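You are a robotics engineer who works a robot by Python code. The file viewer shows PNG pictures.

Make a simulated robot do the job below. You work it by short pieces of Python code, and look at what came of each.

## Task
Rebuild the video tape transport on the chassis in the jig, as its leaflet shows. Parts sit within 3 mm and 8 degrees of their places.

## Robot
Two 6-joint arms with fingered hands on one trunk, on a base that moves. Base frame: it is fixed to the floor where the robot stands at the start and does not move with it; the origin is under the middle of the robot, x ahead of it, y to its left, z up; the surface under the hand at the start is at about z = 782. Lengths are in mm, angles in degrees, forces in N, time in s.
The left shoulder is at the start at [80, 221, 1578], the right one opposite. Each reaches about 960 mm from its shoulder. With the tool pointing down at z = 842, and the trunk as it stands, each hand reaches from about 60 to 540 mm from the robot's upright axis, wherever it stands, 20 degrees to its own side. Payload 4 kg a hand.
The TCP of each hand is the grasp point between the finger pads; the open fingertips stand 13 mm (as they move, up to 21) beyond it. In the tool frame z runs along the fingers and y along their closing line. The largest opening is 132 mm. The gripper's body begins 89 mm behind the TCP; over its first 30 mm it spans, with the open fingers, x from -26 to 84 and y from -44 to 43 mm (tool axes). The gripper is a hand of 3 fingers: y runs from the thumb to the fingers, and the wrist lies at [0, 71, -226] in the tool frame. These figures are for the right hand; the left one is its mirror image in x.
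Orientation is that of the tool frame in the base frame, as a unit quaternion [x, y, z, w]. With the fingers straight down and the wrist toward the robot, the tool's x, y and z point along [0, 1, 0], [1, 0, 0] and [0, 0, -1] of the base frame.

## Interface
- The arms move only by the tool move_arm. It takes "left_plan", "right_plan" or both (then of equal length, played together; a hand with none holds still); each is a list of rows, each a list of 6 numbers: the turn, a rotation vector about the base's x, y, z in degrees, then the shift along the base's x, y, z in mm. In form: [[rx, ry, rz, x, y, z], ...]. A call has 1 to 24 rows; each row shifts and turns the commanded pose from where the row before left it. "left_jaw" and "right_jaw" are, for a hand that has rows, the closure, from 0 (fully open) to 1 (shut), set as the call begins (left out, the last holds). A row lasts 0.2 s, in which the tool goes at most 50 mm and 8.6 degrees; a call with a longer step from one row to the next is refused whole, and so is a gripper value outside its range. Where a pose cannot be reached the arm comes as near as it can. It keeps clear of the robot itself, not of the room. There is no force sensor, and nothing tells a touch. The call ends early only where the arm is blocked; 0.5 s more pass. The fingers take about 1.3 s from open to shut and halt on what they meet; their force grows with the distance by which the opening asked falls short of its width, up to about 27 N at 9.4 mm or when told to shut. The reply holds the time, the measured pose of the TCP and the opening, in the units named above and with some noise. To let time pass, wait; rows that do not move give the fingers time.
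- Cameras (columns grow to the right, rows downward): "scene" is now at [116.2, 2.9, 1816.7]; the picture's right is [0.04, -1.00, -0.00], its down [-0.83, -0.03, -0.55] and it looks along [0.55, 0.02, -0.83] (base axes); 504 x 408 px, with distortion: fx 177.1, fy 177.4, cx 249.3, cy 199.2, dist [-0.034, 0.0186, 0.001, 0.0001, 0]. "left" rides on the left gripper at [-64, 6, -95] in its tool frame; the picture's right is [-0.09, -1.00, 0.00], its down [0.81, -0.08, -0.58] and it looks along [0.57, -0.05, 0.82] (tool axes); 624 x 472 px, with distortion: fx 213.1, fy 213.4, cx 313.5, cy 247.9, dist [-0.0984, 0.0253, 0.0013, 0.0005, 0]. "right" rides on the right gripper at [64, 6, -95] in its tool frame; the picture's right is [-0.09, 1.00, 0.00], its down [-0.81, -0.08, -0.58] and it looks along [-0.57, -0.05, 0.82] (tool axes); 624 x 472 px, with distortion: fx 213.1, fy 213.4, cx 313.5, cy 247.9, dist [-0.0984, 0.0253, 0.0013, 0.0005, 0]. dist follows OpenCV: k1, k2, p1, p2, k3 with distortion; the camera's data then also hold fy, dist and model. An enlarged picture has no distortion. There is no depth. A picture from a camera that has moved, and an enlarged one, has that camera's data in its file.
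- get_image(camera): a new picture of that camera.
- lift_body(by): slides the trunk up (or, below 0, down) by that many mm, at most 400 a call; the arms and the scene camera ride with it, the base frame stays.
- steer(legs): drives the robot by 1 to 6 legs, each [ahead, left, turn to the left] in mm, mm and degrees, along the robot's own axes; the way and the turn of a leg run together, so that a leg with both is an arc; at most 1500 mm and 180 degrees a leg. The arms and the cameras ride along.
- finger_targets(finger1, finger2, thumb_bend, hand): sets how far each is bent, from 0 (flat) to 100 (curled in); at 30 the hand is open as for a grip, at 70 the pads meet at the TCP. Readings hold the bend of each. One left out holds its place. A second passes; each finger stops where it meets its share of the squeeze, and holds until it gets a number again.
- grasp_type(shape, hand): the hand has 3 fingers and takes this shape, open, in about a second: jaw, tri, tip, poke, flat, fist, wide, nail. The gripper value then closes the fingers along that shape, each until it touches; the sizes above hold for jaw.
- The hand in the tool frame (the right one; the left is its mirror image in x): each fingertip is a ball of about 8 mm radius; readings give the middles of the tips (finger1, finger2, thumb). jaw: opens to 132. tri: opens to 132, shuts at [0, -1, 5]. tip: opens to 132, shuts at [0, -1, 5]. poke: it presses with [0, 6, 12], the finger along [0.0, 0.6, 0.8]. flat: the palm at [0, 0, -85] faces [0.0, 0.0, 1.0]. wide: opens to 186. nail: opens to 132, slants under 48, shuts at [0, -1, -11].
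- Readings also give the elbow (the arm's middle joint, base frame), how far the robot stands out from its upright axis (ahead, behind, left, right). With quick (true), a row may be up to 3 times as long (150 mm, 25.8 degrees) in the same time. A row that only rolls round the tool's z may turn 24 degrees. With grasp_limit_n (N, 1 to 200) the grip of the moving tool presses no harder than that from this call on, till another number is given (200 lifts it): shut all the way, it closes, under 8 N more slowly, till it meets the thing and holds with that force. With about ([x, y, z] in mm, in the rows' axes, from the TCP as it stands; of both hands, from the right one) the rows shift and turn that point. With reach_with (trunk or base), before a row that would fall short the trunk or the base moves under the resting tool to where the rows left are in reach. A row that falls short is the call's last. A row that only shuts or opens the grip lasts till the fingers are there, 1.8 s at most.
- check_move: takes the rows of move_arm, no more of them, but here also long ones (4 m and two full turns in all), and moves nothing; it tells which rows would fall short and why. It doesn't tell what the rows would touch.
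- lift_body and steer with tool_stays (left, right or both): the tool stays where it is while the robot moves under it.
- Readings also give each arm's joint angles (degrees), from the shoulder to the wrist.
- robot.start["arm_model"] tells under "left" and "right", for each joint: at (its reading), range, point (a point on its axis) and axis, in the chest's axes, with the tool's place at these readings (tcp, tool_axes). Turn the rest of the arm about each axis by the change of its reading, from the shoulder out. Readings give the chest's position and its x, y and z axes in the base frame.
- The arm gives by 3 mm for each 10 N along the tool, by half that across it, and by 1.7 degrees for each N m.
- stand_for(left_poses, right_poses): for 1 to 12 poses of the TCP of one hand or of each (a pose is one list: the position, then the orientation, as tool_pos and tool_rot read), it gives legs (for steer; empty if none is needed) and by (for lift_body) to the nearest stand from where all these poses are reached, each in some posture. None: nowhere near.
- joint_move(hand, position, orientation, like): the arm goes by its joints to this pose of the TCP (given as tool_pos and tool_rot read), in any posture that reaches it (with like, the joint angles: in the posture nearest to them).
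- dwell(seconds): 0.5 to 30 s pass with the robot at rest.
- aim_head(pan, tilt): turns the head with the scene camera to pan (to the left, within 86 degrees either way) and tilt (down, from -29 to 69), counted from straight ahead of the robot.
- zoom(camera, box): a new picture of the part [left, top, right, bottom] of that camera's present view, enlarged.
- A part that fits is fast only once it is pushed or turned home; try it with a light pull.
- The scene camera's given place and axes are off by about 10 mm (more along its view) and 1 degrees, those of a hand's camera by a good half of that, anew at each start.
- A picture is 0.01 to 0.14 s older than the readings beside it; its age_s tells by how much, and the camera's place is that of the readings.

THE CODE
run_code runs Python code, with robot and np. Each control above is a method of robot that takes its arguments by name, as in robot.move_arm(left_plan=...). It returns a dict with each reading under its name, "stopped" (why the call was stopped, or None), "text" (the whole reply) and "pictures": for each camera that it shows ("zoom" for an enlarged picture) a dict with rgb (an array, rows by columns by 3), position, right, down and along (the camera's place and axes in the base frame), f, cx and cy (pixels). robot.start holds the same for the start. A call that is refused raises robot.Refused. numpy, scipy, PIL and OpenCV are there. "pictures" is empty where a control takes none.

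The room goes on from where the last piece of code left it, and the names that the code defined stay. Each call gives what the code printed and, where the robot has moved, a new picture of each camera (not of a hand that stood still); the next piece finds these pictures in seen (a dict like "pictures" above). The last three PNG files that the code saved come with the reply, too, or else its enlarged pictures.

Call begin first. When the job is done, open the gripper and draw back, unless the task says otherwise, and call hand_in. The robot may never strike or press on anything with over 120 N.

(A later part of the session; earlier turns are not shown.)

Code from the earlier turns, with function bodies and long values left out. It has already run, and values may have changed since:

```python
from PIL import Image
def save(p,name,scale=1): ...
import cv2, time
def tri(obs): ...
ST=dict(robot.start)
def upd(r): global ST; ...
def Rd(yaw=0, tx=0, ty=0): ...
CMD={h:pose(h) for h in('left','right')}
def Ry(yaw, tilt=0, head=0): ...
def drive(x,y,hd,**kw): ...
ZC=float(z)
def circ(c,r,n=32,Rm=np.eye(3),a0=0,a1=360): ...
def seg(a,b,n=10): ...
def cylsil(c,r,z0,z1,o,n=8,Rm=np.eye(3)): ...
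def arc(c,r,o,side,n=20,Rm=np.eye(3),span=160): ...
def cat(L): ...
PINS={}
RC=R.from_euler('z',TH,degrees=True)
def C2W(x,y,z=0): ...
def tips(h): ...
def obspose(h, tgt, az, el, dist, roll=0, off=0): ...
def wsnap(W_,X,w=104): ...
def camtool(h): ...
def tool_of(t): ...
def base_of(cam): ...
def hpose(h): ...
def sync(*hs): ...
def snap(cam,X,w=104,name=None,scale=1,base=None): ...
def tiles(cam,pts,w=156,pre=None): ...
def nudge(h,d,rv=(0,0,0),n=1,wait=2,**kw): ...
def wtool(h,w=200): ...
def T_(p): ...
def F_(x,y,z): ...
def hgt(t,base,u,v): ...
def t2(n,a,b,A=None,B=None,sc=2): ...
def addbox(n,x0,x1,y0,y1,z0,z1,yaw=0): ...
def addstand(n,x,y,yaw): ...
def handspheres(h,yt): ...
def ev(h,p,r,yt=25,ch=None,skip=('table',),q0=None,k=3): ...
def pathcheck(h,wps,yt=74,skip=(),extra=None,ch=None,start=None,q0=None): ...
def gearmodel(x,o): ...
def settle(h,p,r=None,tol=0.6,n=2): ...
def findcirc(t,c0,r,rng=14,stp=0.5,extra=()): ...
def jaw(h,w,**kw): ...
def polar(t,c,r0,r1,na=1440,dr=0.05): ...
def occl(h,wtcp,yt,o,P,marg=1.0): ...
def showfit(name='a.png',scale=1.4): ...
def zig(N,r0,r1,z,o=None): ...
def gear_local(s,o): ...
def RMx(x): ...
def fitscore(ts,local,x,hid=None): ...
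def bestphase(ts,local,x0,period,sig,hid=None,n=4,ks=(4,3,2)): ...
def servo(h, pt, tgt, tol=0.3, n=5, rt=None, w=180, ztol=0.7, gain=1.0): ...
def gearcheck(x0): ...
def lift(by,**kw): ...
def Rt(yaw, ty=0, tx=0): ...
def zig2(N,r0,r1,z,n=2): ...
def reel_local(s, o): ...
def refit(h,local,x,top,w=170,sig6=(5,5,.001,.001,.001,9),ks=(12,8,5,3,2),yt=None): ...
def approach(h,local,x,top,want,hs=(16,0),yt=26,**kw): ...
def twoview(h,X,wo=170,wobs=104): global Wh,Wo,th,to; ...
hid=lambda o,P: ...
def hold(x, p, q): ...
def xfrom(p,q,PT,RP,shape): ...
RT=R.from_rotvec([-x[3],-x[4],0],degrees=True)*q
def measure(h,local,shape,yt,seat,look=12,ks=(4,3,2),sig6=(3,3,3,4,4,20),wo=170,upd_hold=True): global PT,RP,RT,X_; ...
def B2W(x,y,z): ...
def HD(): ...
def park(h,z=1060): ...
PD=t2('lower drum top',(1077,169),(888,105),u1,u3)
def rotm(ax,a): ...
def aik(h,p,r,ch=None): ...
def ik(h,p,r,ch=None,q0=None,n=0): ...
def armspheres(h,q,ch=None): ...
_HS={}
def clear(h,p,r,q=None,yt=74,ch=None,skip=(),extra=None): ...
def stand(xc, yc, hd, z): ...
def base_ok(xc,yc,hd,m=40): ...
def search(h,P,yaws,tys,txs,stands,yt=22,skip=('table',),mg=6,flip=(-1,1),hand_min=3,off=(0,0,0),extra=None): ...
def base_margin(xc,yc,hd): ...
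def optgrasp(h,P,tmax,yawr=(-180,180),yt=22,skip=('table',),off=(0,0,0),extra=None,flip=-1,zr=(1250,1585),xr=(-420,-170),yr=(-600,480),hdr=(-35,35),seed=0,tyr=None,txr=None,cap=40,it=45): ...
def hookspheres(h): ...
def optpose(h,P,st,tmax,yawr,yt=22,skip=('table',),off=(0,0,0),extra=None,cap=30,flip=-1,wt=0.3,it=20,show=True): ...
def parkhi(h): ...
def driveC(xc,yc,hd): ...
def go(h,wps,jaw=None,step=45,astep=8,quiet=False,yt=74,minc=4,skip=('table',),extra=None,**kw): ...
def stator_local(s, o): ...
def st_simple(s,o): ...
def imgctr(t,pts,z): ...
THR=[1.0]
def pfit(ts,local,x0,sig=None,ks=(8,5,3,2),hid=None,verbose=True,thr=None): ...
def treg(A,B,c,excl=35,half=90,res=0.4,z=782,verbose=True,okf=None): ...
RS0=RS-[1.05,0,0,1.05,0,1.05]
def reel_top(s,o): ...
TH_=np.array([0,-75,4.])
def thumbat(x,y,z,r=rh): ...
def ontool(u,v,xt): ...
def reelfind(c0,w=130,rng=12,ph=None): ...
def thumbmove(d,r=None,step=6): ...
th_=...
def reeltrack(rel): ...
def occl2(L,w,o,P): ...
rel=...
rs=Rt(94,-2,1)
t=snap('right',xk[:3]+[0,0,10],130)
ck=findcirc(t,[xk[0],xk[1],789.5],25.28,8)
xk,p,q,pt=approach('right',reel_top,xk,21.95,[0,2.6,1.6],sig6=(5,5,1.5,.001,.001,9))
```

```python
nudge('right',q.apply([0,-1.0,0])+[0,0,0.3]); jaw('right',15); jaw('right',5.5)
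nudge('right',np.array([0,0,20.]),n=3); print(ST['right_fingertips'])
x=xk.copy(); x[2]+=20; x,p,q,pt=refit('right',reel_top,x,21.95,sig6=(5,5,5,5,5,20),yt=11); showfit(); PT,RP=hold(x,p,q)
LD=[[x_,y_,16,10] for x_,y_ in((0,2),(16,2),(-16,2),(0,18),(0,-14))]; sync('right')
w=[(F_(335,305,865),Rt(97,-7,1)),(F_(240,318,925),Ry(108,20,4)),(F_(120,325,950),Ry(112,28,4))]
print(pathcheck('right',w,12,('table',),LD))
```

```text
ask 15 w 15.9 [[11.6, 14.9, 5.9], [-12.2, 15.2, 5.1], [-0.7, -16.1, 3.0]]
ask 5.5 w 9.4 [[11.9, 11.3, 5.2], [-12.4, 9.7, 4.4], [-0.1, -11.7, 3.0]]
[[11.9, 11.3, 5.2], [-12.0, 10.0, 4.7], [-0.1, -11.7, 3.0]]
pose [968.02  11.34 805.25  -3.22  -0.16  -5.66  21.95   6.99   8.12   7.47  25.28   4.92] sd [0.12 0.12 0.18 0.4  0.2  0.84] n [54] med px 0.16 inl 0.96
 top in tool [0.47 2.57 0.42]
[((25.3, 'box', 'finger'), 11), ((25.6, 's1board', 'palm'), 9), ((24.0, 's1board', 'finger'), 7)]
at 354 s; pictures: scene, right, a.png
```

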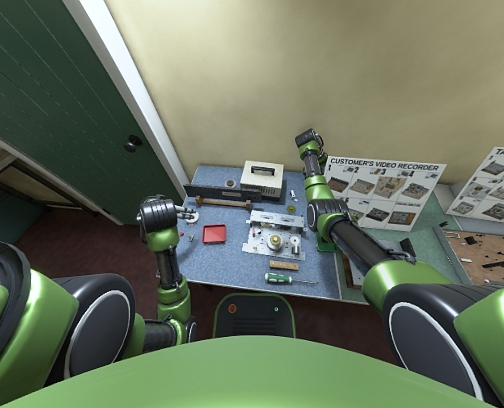

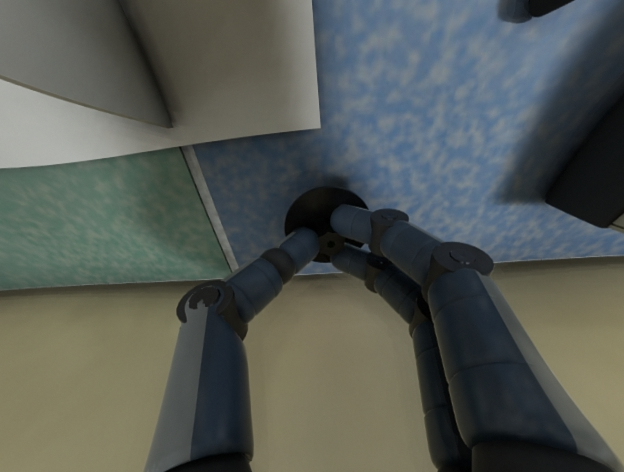

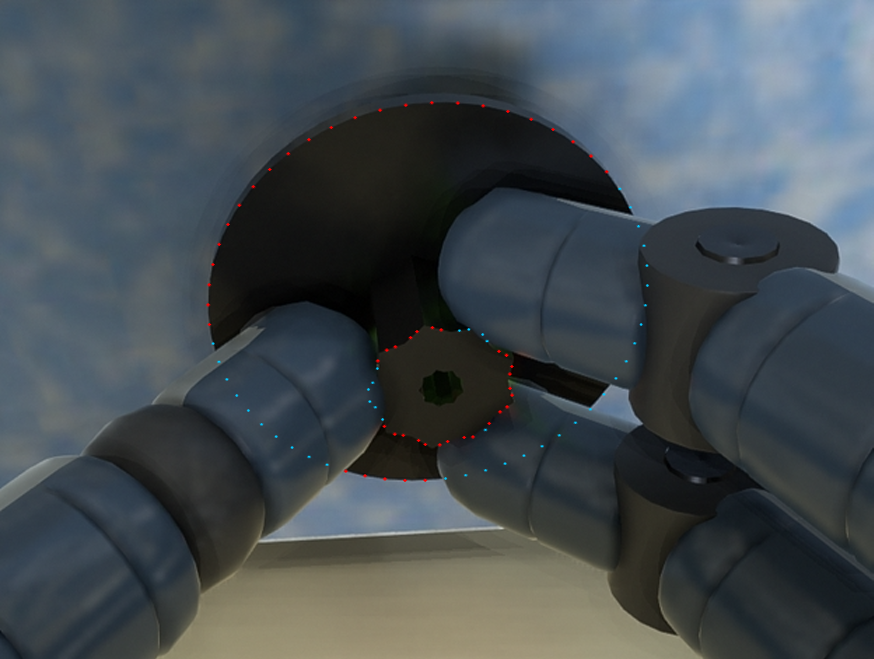

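```python
go('right',w,yt=12,extra=LD,step=20)
d1=snap('left',PD-[0,0,30],150); save(d1,'a.png',1.3); e1=snap('left',[565,540,795],170); save(e1,'b.png',1.3)
lift(292)
def parkl(h,z=1080): 
    s=1 if h=='left' else -1; return (B2W(340,s*300,z),Ry(HD()-s*110,10,HD()))
go('right',[parkl('right')],yt=12,extra=LD,step=30); go('left',[parkl('left')])
drive(226,-244,4)
```

```text
right at [740.52  89.51 949.32] err [ 3.49  0.4  -0.68] [0.22 0.3  0.11] w 7.7 q [-23, 4, 0, 133, -56, -108, -102] t 358.1
   clearance (24.0, 's1board', 'finger')
chest [221.0, 172.4, 1577.9] L [ 604.9   551.25 1235.75] R [ 740.75   89.53 1239.44]
right at [ 605.82  -64.56 1081.21] err [-0.6   0.75  1.21] [-0.04  0.25 -0.09] w 7.0 q [4, -27, 0, 136, -36, -82, -114] t 364.4
   clearance (193.6, 'pegL', 'load')
left at [ 503.41  527.11 1083.46] err [1.17 1.53 3.46] [-0.16 -0.15  0.11] w 131.9 q [4, -27, 0, 136, -36, -82, -114] t 366.6
   clearance (252.3, 'ldrum', 'finger')
base [198.9, -233.4, 4.1] t 369.4 L [520.0, 91.0, 1081.9] R [559.9, -511.5, 1082.6]
at 369 s; pictures: scene, right, left, a.png, b.png
```

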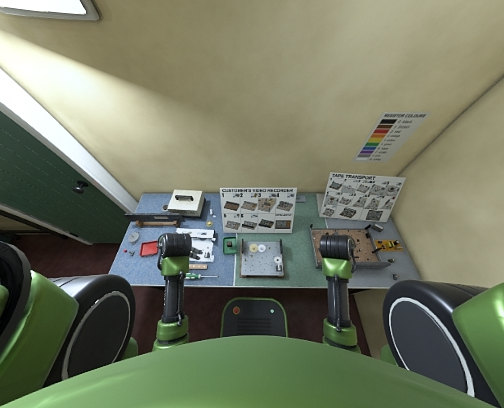

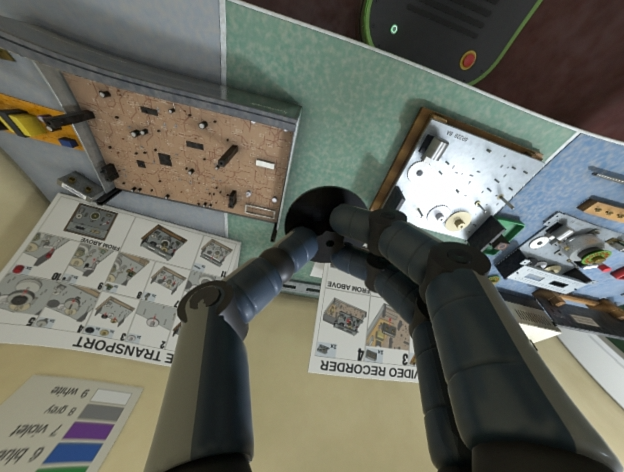

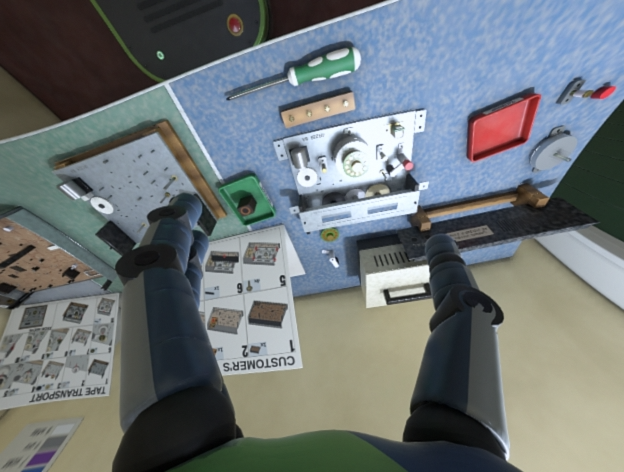

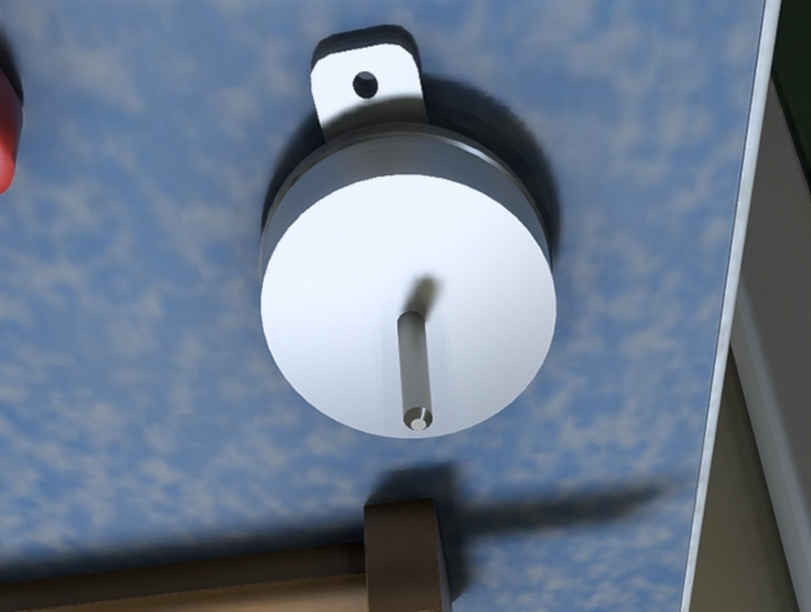

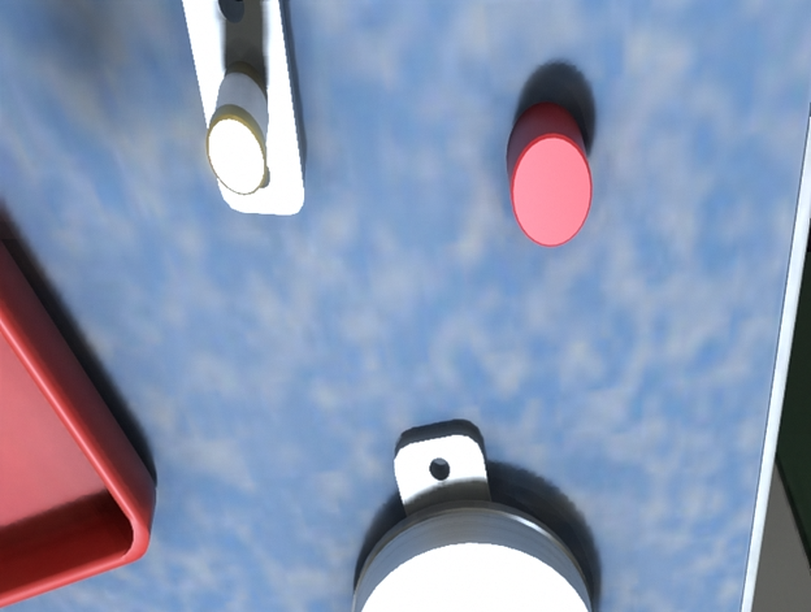

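```python
def drive(x,y,hd,**kw):
    X,Y,Hd=ST['robot x, y, heading']; d=rotm([0,0,1],-Hd)[:2,:2]@np.array([x-X,y-Y]); th=np.radians(hd-Hd)
    if abs(th)>1e-3: d=np.linalg.solve(np.array([[np.sin(th),np.cos(th)-1],[1-np.cos(th),np.sin(th)]])/th,d)
    r=upd(robot.steer(legs=[[float(d[0]),float(d[1]),float(hd-Hd)]],**kw)); sync(); print('base',ST['robot x, y, heading'],'t',ST['time_s'],'L',CMD['left'][0],'R',CMD['right'][0]); return r
addbox('gears',-26,26,-23,71,ZC,ZC+8); addbox('hubG',-7,7,-7,7,ZC,ZC+21); addbox('hubL',-8,8,37,54,ZC,ZC+26)
PR=PINS['reelR'][:3]; seat=np.r_[PR[:2],ZC]
for yaw in (110,130,145,160): print(yaw,ev('right',seat+[0,0,23],Rd(yaw),yt=20,skip=('jig','table'),k=4))
```

```text
110 ([-31, 8, 0, 63, -39, -84, -67], [(-1.8, 'hubG', 'finger'), (1.0, 'gears', 'finger'), (3.8, 'pegR', 'finger'), (4.5, 'wR', 'finger')])
130 ([-31, 4, 0, 68, -42, -73, -82], [(-0.8, 'hubG', 'finger'), (1.0, 'gears', 'finger'), (11.0, 'wR', 'finger'), (19.8, 'pegR', 'finger')])
145 ([-30, 1, 0, 72, -42, -63, -95], [(1.0, 'gears', 'finger'), (4.7, 'hubG', 'finger'), (18.6, 'wR', 'finger'), (25.5, 'cam', 'finger')])
160 ([-29, -2, 0, 75, -39, -53, -109], [(1.6, 'gears', 'finger'), (11.4, 'hubG', 'finger'), (20.1, 'cam', 'finger'), (29.7, 'wR', 'finger')])
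at 369 s; pictures: none, as the robot has not moved
```

```python
def mutual(ytl=74,ytr=20):
    out=[]
    for h,yt in(('left',ytl),('right',ytr)):
        p,r=CMD[h]; L=handspheres(h,yt)[:45]; A_,r_=armspheres(h,ST[h+'_joint angles']); out.append((np.vstack([p+r.apply(L[:,:3]),A_]),np.r_[L[:,3],r_]))
    return (np.linalg.norm(out[0][0][:,None]-out[1][0][None],axis=2)-out[0][1][:,None]-out[1][1][None]).min()
go('left',[([480,-60,1000],Ry(-120,25,-30)),obspose('left',C2W(0,-20,35),-40,22,310,-10)])
rp=Rd(155); go('right',[([620,-350,960],Rd(140)),(PR+[0,0,12]-rp.apply(PT),rp)],yt=12,extra=LD,step=30); print('mutual',mutual())
THR[0]=1.0
def reel_dark(s,o): return cat([zig2(9,s[1],s[2],s[0]),circ([0,0,s[3]],s[4],60),arc([0,0,s[5]],s[4],o,'near',14,span=100)])
x=measure('right',reel_dark,RS0,11,seat,ks=(8,5,3,2)); showfit()
```

```text
left at [ 503.81 -151.63  922.5 ] err [-1.84 -2.72  4.38] [ 0.16 -0.08  0.18] w 131.9 q [-45, -33, 0, 108, -45, -54, -56] t 371.4
   clearance (62.8, 'wL', 'finger')
right at [ 645.14 -293.11  874.83] err [ 0.24 -4.8  -1.37] [ 0.29 -0.09 -0.1 ] w 7.2 q [-29, -4, 0, 83, -38, -61, -109] t 374.6
   clearance (23.2, 'hubG', 'load')
mutual 118.03434101986261
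marks 19 26
part-seat [ 1.15 -4.05 35.34] tilt [-0.52  2.23] yaw 56.3 slip [-0.08  0.42 -0.5 ] n [68, 55] score 91 w 7.2
at 375 s; pictures: scene, right, left, a.png
```

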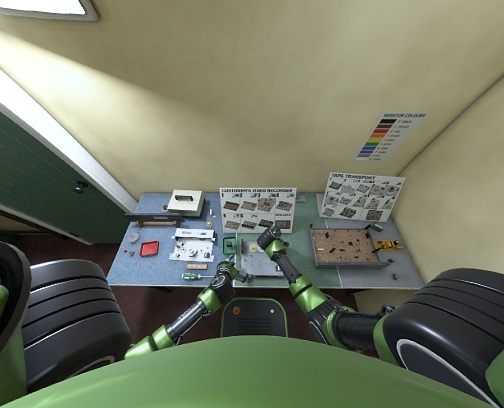

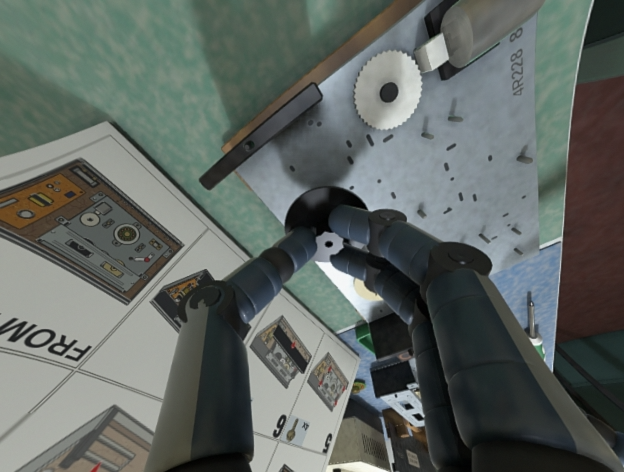

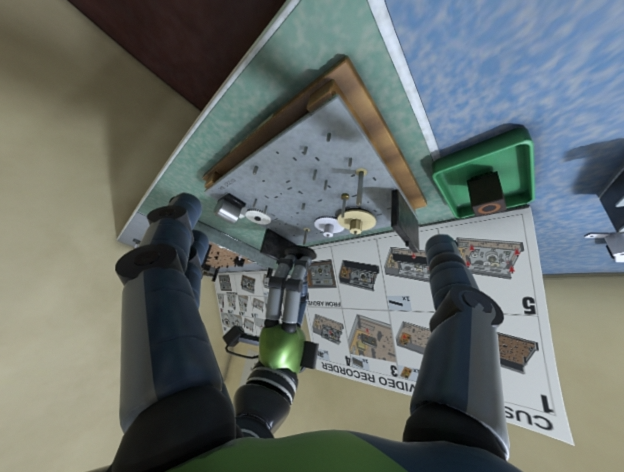

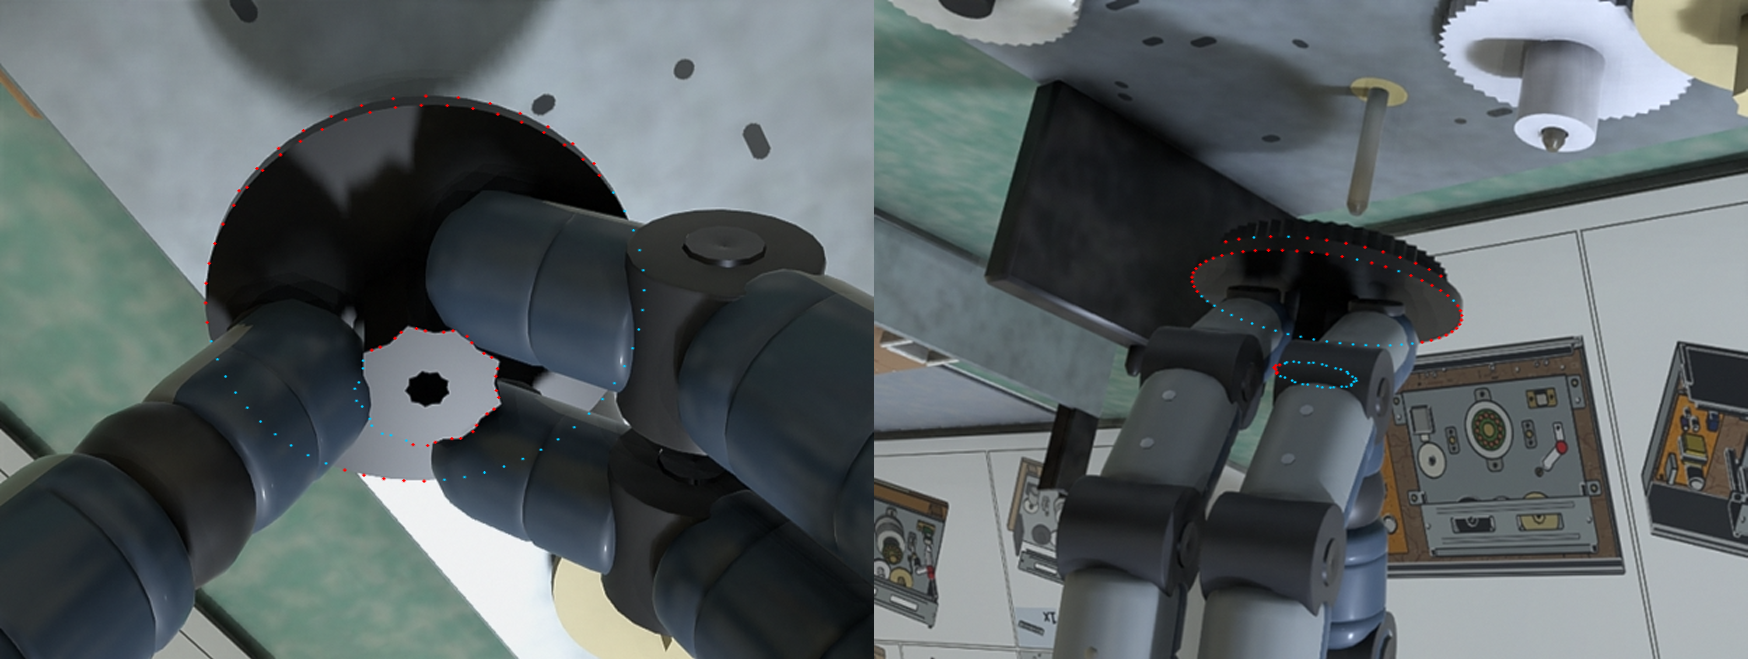

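```python
print(Wh['T'][1]+Wh['T'][0]@seat-seat)
servo('right',PT,PR+[0,0,2.5],rt=RT,tol=0.45,ztol=1,gain=0.6,n=4)
x=measure('right',reel_dark,RS0,11,seat)
if np.hypot(*(x[:2]-seat[:2]))>0.55 or np.hypot(*x[3:5])>1.2: servo('right',PT,PR+[0,0,2.5],rt=RT,tol=0.45,ztol=1,gain=0.6,n=3)
nudge('right',np.array([0,0,-7.]),n=3); x=measure('right',reel_dark,RS0,11,seat); showfit()
```

```text
[ 0.96  0.19 -1.03]
 servo err [-1.16  4.04 -6.6 ] rot [ 0.53 -2.23 -0.  ] marks 19
 servo err [-1.02 -1.19 -0.9 ] rot [0.35 0.13 0.06] marks 18
 servo err [-0.46  0.11  0.14] rot [-0.15  0.04  0.05] marks 19
 servo err [-0.5   0.09  0.15] rot [-0.14  0.03  0.06] marks 19
 servo err [-0.19 -0.22 -0.36] rot [-0.12  0.03  0.07] marks 19
marks 19 28
part-seat [ 0.46  0.33 29.44] tilt [-0.08 -2.28] yaw 56.1 slip [0.27 0.11 0.35] n [64, 50] score 82 w 8.5
 servo err [-0.45 -0.33 -0.7 ] rot [0.07 2.28 0.  ] marks 18
 servo err [ 0.37 -0.46 -0.66] rot [-0.29 -0.11 -0.03] marks 19
 servo err [ 0.8  -0.02  0.  ] rot [ 0.23 -0.09 -0.05] marks 19
 servo err [0.82 0.05 0.03] rot [ 0.25 -0.11 -0.04] marks 19
marks 18 26
part-seat [ 0.06 -0.26 21.54] tilt [0.08 0.03] yaw 56.1 slip [0.   0.1  0.04] n [63, 57] score 83 w 8.5
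at 382 s; pictures: scene, right, a.png
```

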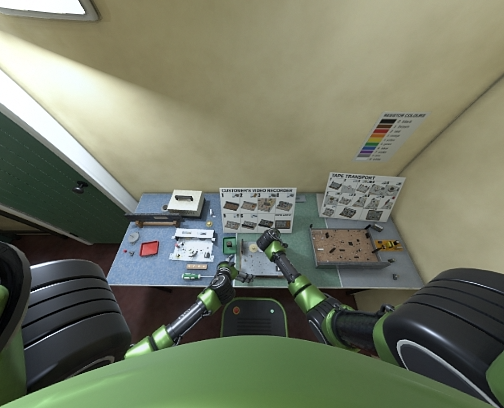

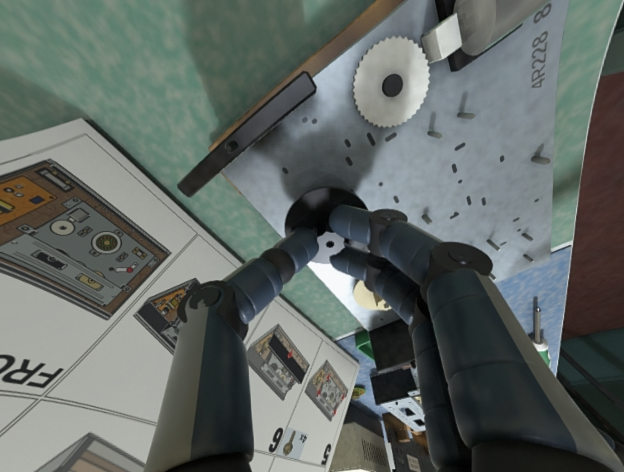

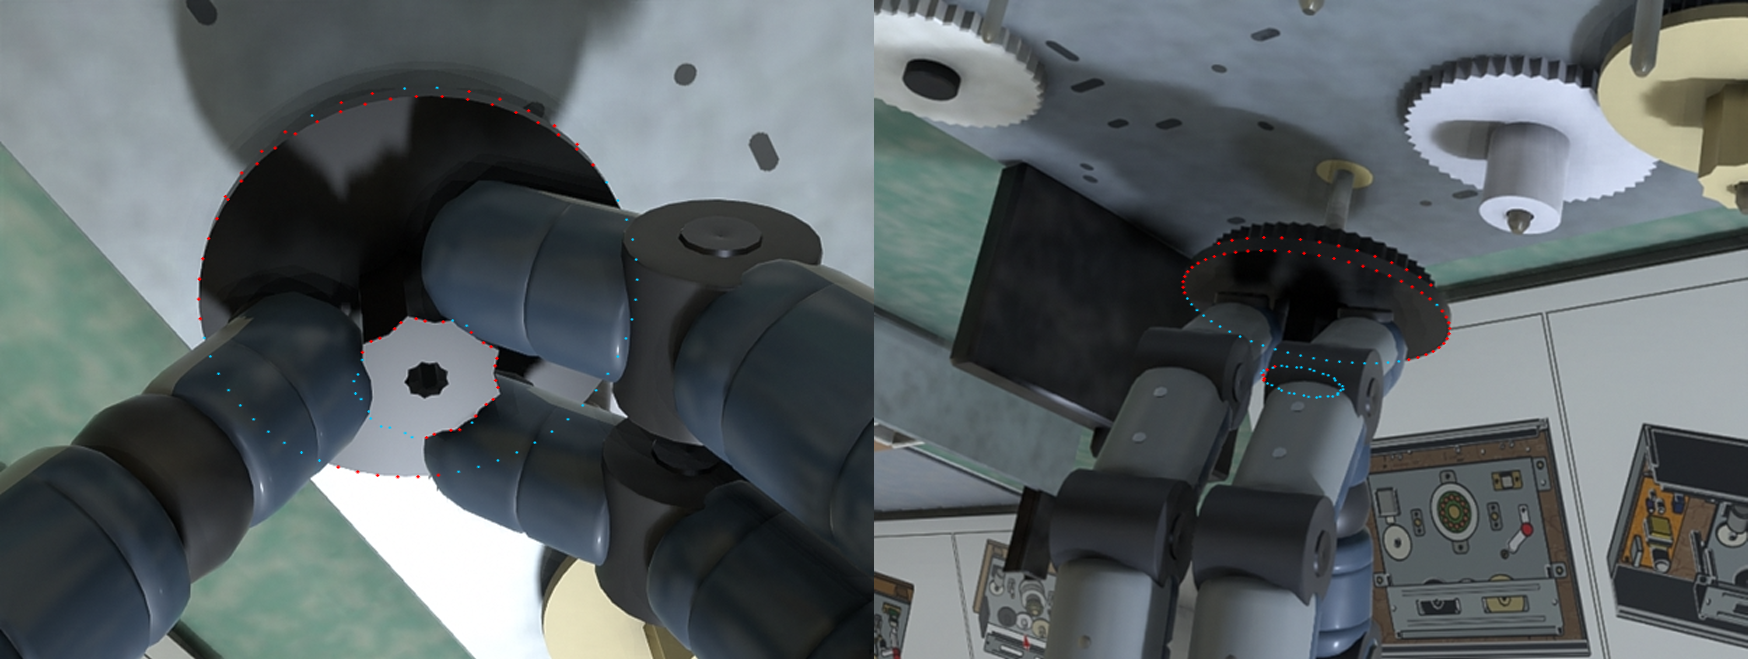

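```python
for dz in (-10,-9,-4.5):
    nudge('right',np.array([0,0,dz*1.]),n=3); x=measure('right',reel_dark,RS0,11,seat)
nudge('right',np.array([0,0,1.3])); jaw('right',22); nudge('right',np.array([0,0,40.]),n=4)
twoview('right',seat+[0,0,10]); x=pfit([th,to],reel_dark,np.r_[seat,0,0,x[5:]],[3,3,3,4,4,20]+[.001]*6,(5,3,2)); print(x[:3]-seat); showfit()
```

```text
marks 17 24
part-seat [-0.25  0.51 10.76] tilt [0.17 0.29] yaw 55.7 slip [-0.1   0.05 -0.55] n [63, 49] score 74 w 7.0
marks 15 23
part-seat [0.21 0.62 2.19] tilt [0.08 0.19] yaw 55.8 slip [-0.02 -0.24  0.12] n [61, 48] score 77 w 7.3
marks 17 23
part-seat [ 0.18  0.61 -0.01] tilt [0.09 0.27] yaw 56.0 slip [ 0.12 -0.11  1.11] n [66, 54] score 80 w 7.9
ask 22 w 22.3 [[12.9, 18.8, 5.5], [-12.7, 17.9, 4.7], [0.2, -20.3, 4.2]]
marks 18 24
pose [ 642.79 -288.16  815.65   -0.06    0.19   56.08   21.95    6.99    8.12    7.47   25.28    4.92] sd [0.06 0.06 0.05 0.17 0.13 0.85] n [89, 103] med px 0.27 inl 0.93
[0.15 0.49 0.04]
at 390 s; pictures: scene, right, a.png
```

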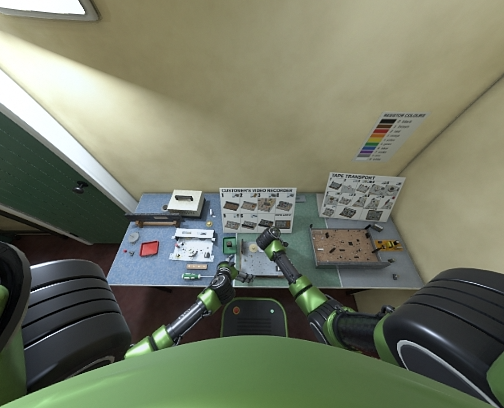

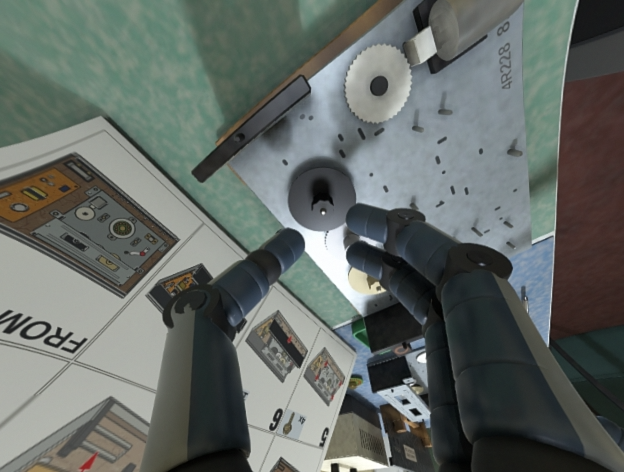

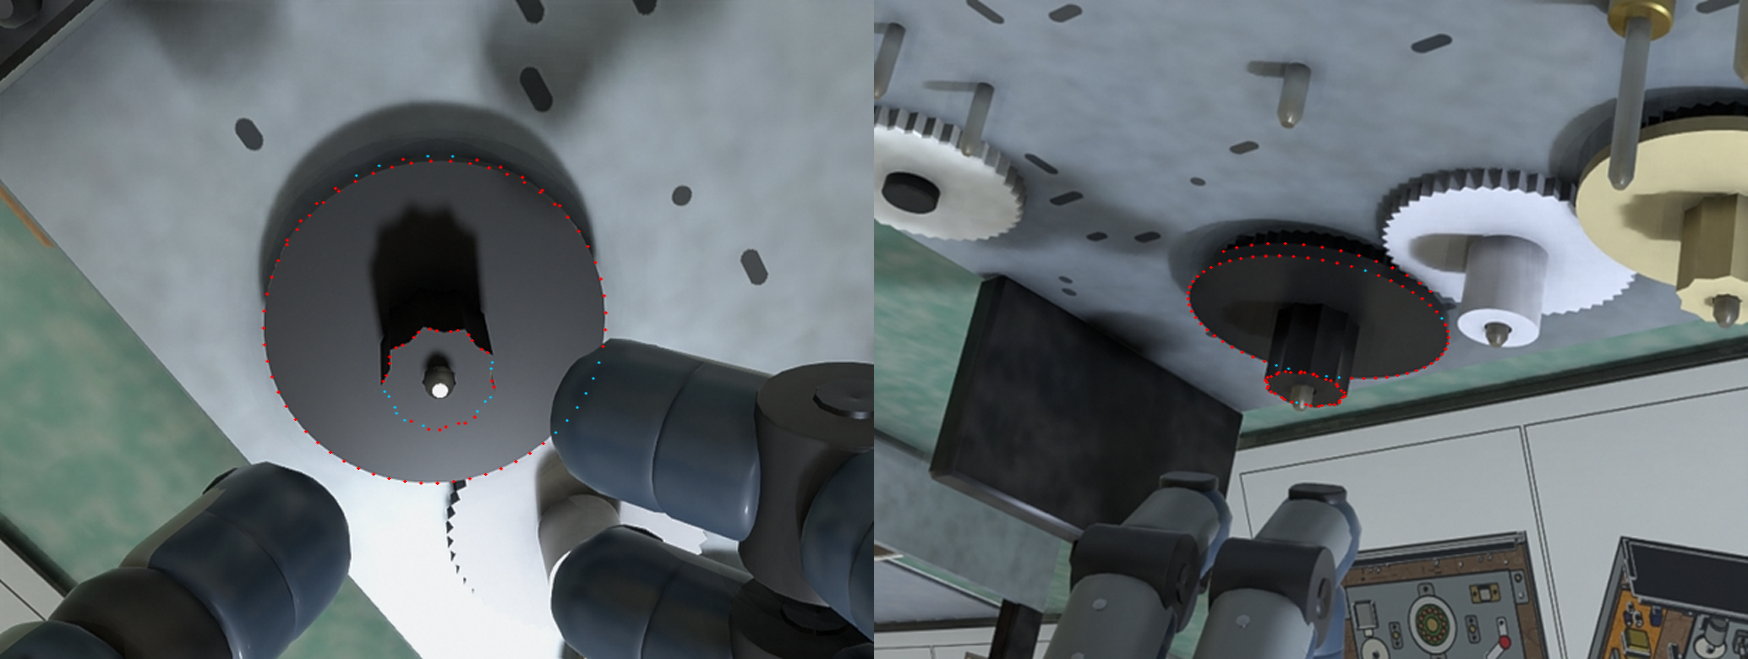

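```python
addbox('gears',-26,26,-71,71,ZC,ZC+8); addbox('hubR',-8,8,-54,-37,ZC,ZC+26)
sync(); go('right',[([645,-292,960],Rd(150)),parkl('right')],yt=20); go('left',[([480,-60,1000],Ry(-120,25,-30)),parkl('left')])
drive(200,150,4)
D0=np.r_[PD[:2],800]
w=[([640,540,930],Rd(-86))]; go('left',w); d2=snap('left',D0,150); save(d2,'a.png',1.4)
e2=snap('left',[565,540,795],170)
w=[([640,620,900],Rd(-135))]; print(ev('left',*w[0],yt=74))
w=[([630,460,900],Rd(-45))]; print(ev('left',*w[0],yt=74))
```

```text
right at [ 560.82 -507.12 1079.22] err [ 1.34  1.41 -0.78] [ 0.07 -0.49  0.16] w 22.3 q [3, -28, 0, 136, -36, -81, -113] t 392.3
   clearance (40.8, 'hubR', 'finger')
left at [ 517.05   91.05 1073.64] err [ 0.47  1.11 -6.36] [-0.19 -0.12 -0.16] w 131.9 q [5, -28, 0, 135, -35, -80, -114] t 394.2
   clearance (81.3, 'wL', 'finger')
base [204.4, 145.6, 3.5] t 396.9 L [ 523.2   466.88 1075.64] R [ 564.66 -131.65 1077.72]
left at [638.44 544.15 928.85] err [-1.56  4.15 -1.15] [-0.3  -0.27  0.18] w 131.9 q [12, 1, 0, 88, -39, -81, -98] t 398.6
   clearance (84.0, 'panel', 'finger')
([28, 1, 0, 82, -12, -45, -161], [(51.6, 'ldrum', 'finger'), (74.4, 'panel', 'finger'), (100.1, 'rtray', 'finger')])
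([2, 7, 0, 76, -31, -108, -53], [(50.9, 'panel', 'finger'), (58.6, 'ldrum', 'finger'), (84.3, 'rtray', 'finger')])
at 399 s; pictures: scene, right, left, a.png
```

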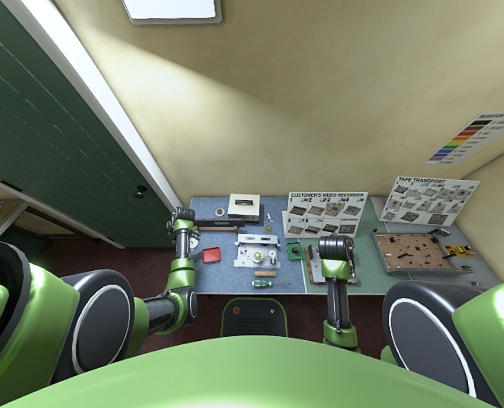

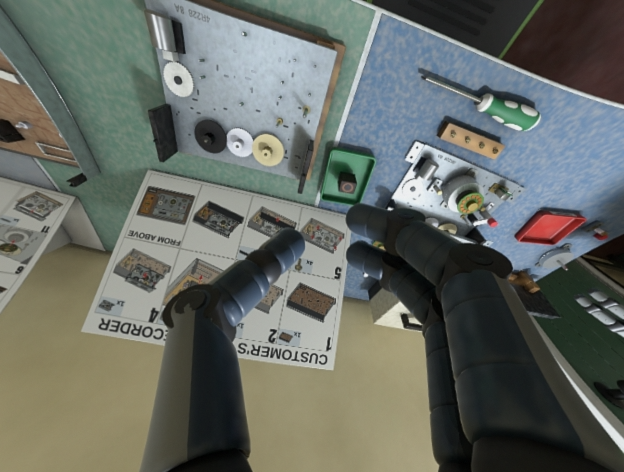

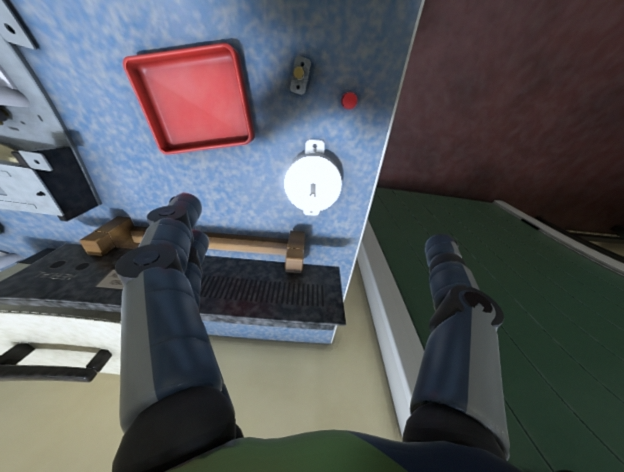

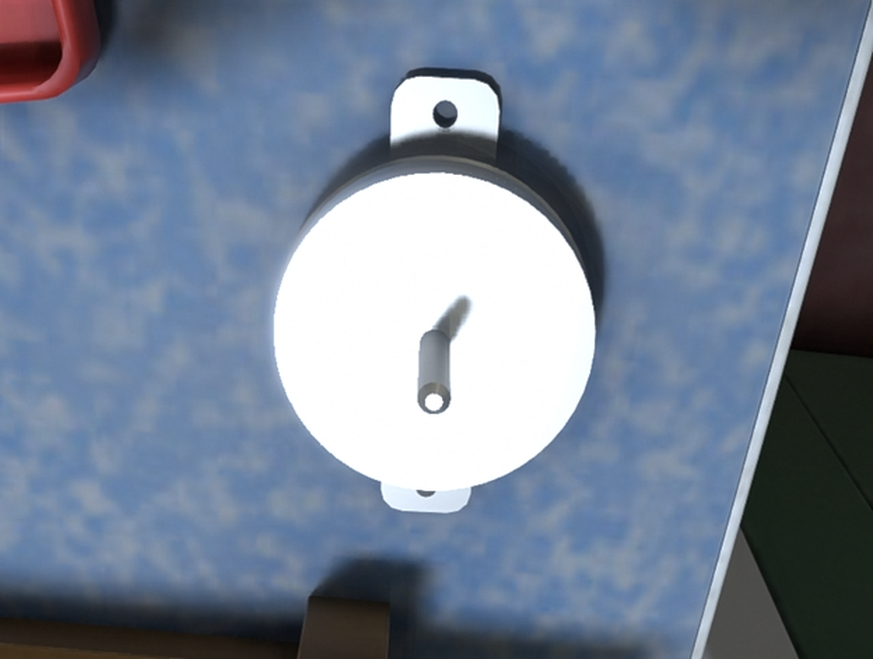

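```python
go('left',[([640,620,900],Rd(-135))]); d3=snap('left',D0,150); e3=snap('left',[565,540,795],170)
go('left',[([630,540,910],Rd(-90)),([630,460,900],Rd(-48))]); d4=snap('left',D0,150); e4=snap('left',[565,540,795],170)
Image.fromarray(np.hstack([cv2.resize(t['rgb'],None,fx=1.4,fy=1.4,interpolation=cv2.INTER_CUBIC) for t in(d3,d4)])).save('a.png')
Image.fromarray(np.hstack([t['rgb'] for t in(e2,e3,e4)])).save('b.png')
```

```text
left at [640.34 621.37 898.85] err [ 0.34  1.37 -1.15] [-0.48 -0.    0.33] w 131.9 q [29, 1, 0, 83, -11, -45, -162] t 401.1
   clearance (51.6, 'ldrum', 'finger')
left at [629.94 461.35 899.74] err [-0.06  1.35 -0.26] [0.01 0.08 0.2 ] w 131.9 q [2, 5, 0, 77, -32, -106, -56] t 404.1
   clearance (52.5, 'ldrum', 'finger')
at 404 s; pictures: scene, left, a.png, b.png
```

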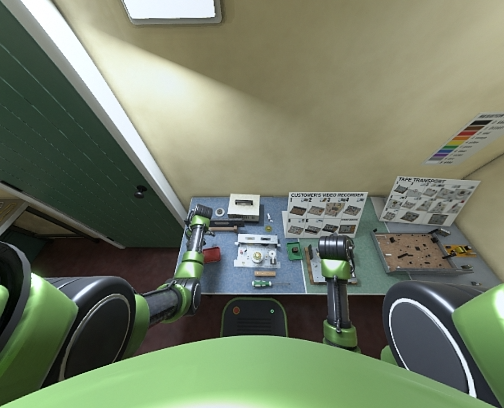

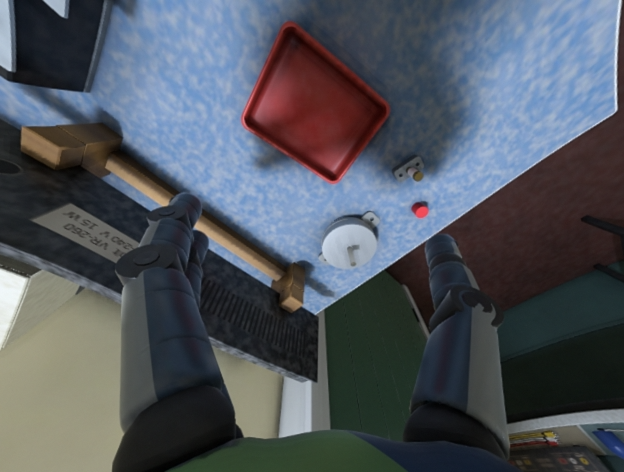

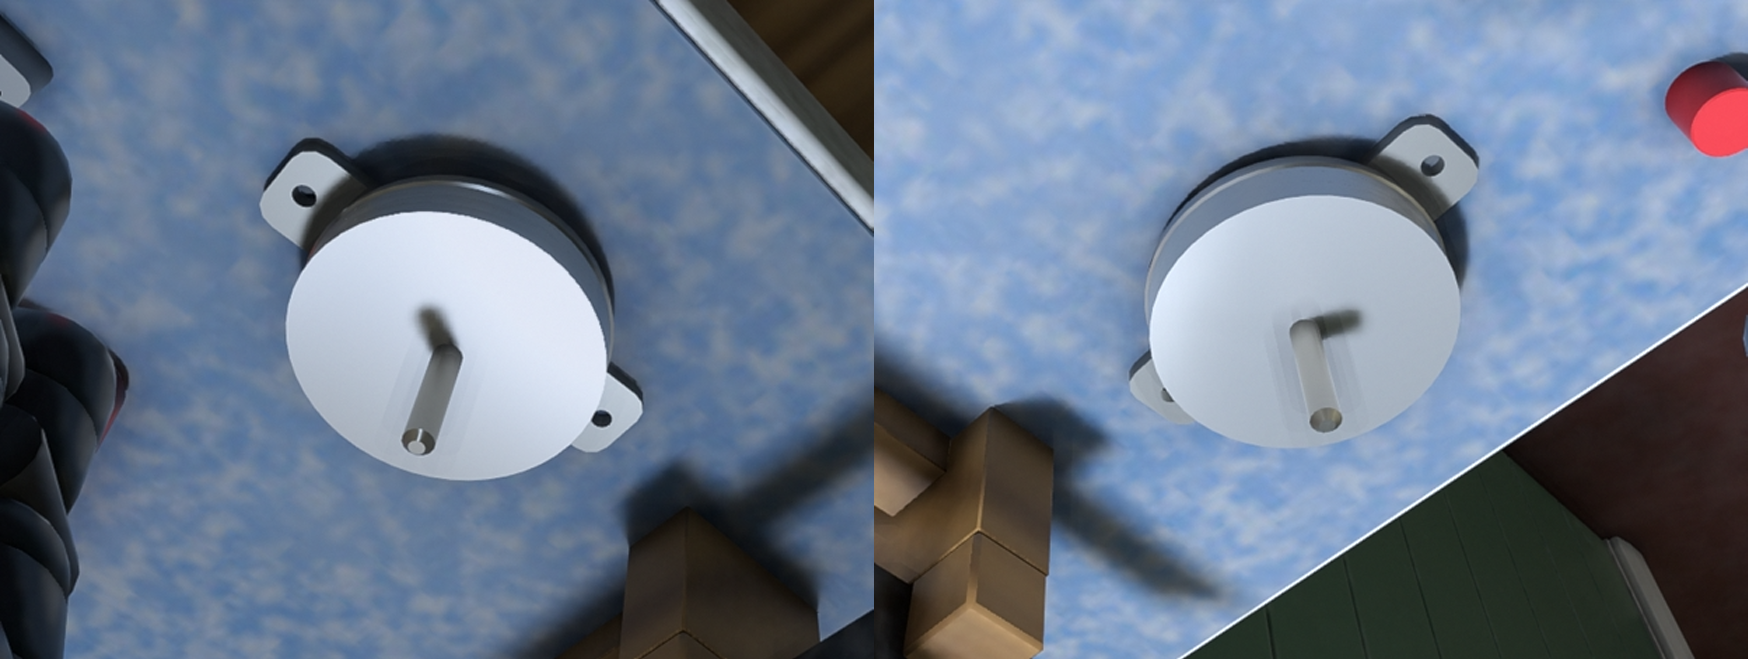

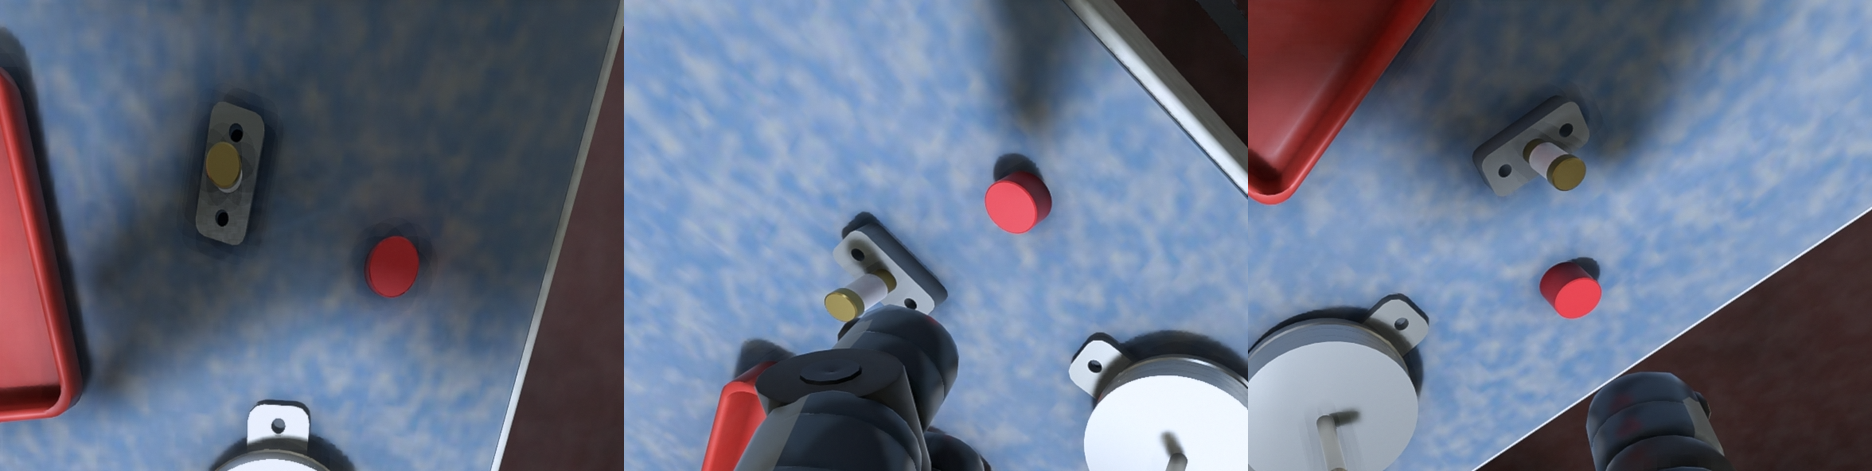

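```python
c=np.r_[PD[:2],782]; okf=lambda X: T_(X)[1]<850 and T_(X)[0]<125
ds=[d2]+[treg(d2,t,c,excl=42,half=85,okf=okf) for t in(d1,d3,d4)]
print([t is not None for t in ds])
def pt3(obs): 
    X,e=tri([(t,u,v) for t,u,v in obs if t is not None]); print(X,e); return X
top=pt3([(ds[0],434/1.4,401/1.4),(ds[1],418/1.3,424/1.3),(ds[2],417/1.4,446/1.4),(ds[3],(1326-874)/1.4,424/1.4)])
hF=pt3([(ds[0],445/1.4,114/1.4),(ds[1],365/1.3,85/1.3),(ds[2],304/1.4,196/1.4),(ds[3],(1433-874)/1.4,166/1.4)])
```

```text
treg 108 [-0.59  0.08  0.22 -0.13  0.01 -0.01] med 0.023
treg 90 [-2.39  2.51  0.23 -0.04  0.08 -0.02] med 0.024
treg 95 [ 0.49  1.17 -0.8  -0.02 -0.1  -0.03] med 0.018
[True, True, True, True]
[650.31 544.14 831.43] [0.14, 0.1, 0.08, 0.03]
[612.32 539.55 786.25] [0.06, 0.1, 0.09, 0.12]
at 404 s; pictures: none, as the robot has not moved
```

```python
def vis_cyl(P,o,r,z0,z1,m=0.6):
    # True where the sight line from o to P misses the upright cylinder
    s=np.linspace(0.002,0.45,60)[None,:,None]; Q=P[:,None]+(o-P)[:,None]*s
    return ~((np.hypot(Q[...,0],Q[...,1])<r+m)&(Q[...,2]>z0)&(Q[...,2]<z1+m)).any(1)
def filt(PT_,m): return PT_[0][m],PT_[1][m]
def ld_local(s,o):
    # s = top, R, shaft top, shaft r, hole x, ear top, ear half width, ear end
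    E=[]
    for sg in(1,-1):
        E+=[circ([sg*s[4],0,s[5]],2.3,12),seg([sg*s[7],-5,s[5]],[sg*s[7],5,s[5]],6)]+[seg([sg*34,k*s[6],s[5]],[sg*41,k*s[6],s[5]],5) for k in(1,-1)]
    E=cat(E); E0=[]
    for sg in(1,-1):
        E0+=[circ([sg*38.3,0,4],2.3,12),seg([sg*46,-5,4],[sg*46,5,4],6)]+[seg([sg*34,k*10,4],[sg*41,k*10,4],5) for k in(1,-1)]
    E=filt(E,vis_cyl(cat(E0)[0],o,31.8,5,23))
    return cat([circ([0,0,s[0]],s[1],64),E,circ([0,0,s[2]],s[3]*0.5,10),arc([0,0,s[0]],s[3],o,'near',6,span=120)]+cylsil([0,0,0],s[3],s[0]+3,s[2]-3,o,6))
yaw0=np.degrees(np.arctan2(*(top-hF)[1::-1])); THR[0]=2
xd=pfit(ds,ld_local,[top[0],top[1],782,0,0,yaw0,23,31,49.4,2.5,38.3,4.2,10,46],[5,5,.001,.001,.001,5]+[5]*8,(10,6,4,2,2)); showfit(scale=1.2)
```

```text
pose [650.27 544.13 782.     0.    -0.     6.99  20.09  31.2   49.78   2.92  38.23   4.    10.1   44.3 ] sd [0.03 0.02 0.   0.   0.   0.06] n [128, 120, 137, 128] med px 0.10 inl 0.95
at 404 s; pictures: a.png
```

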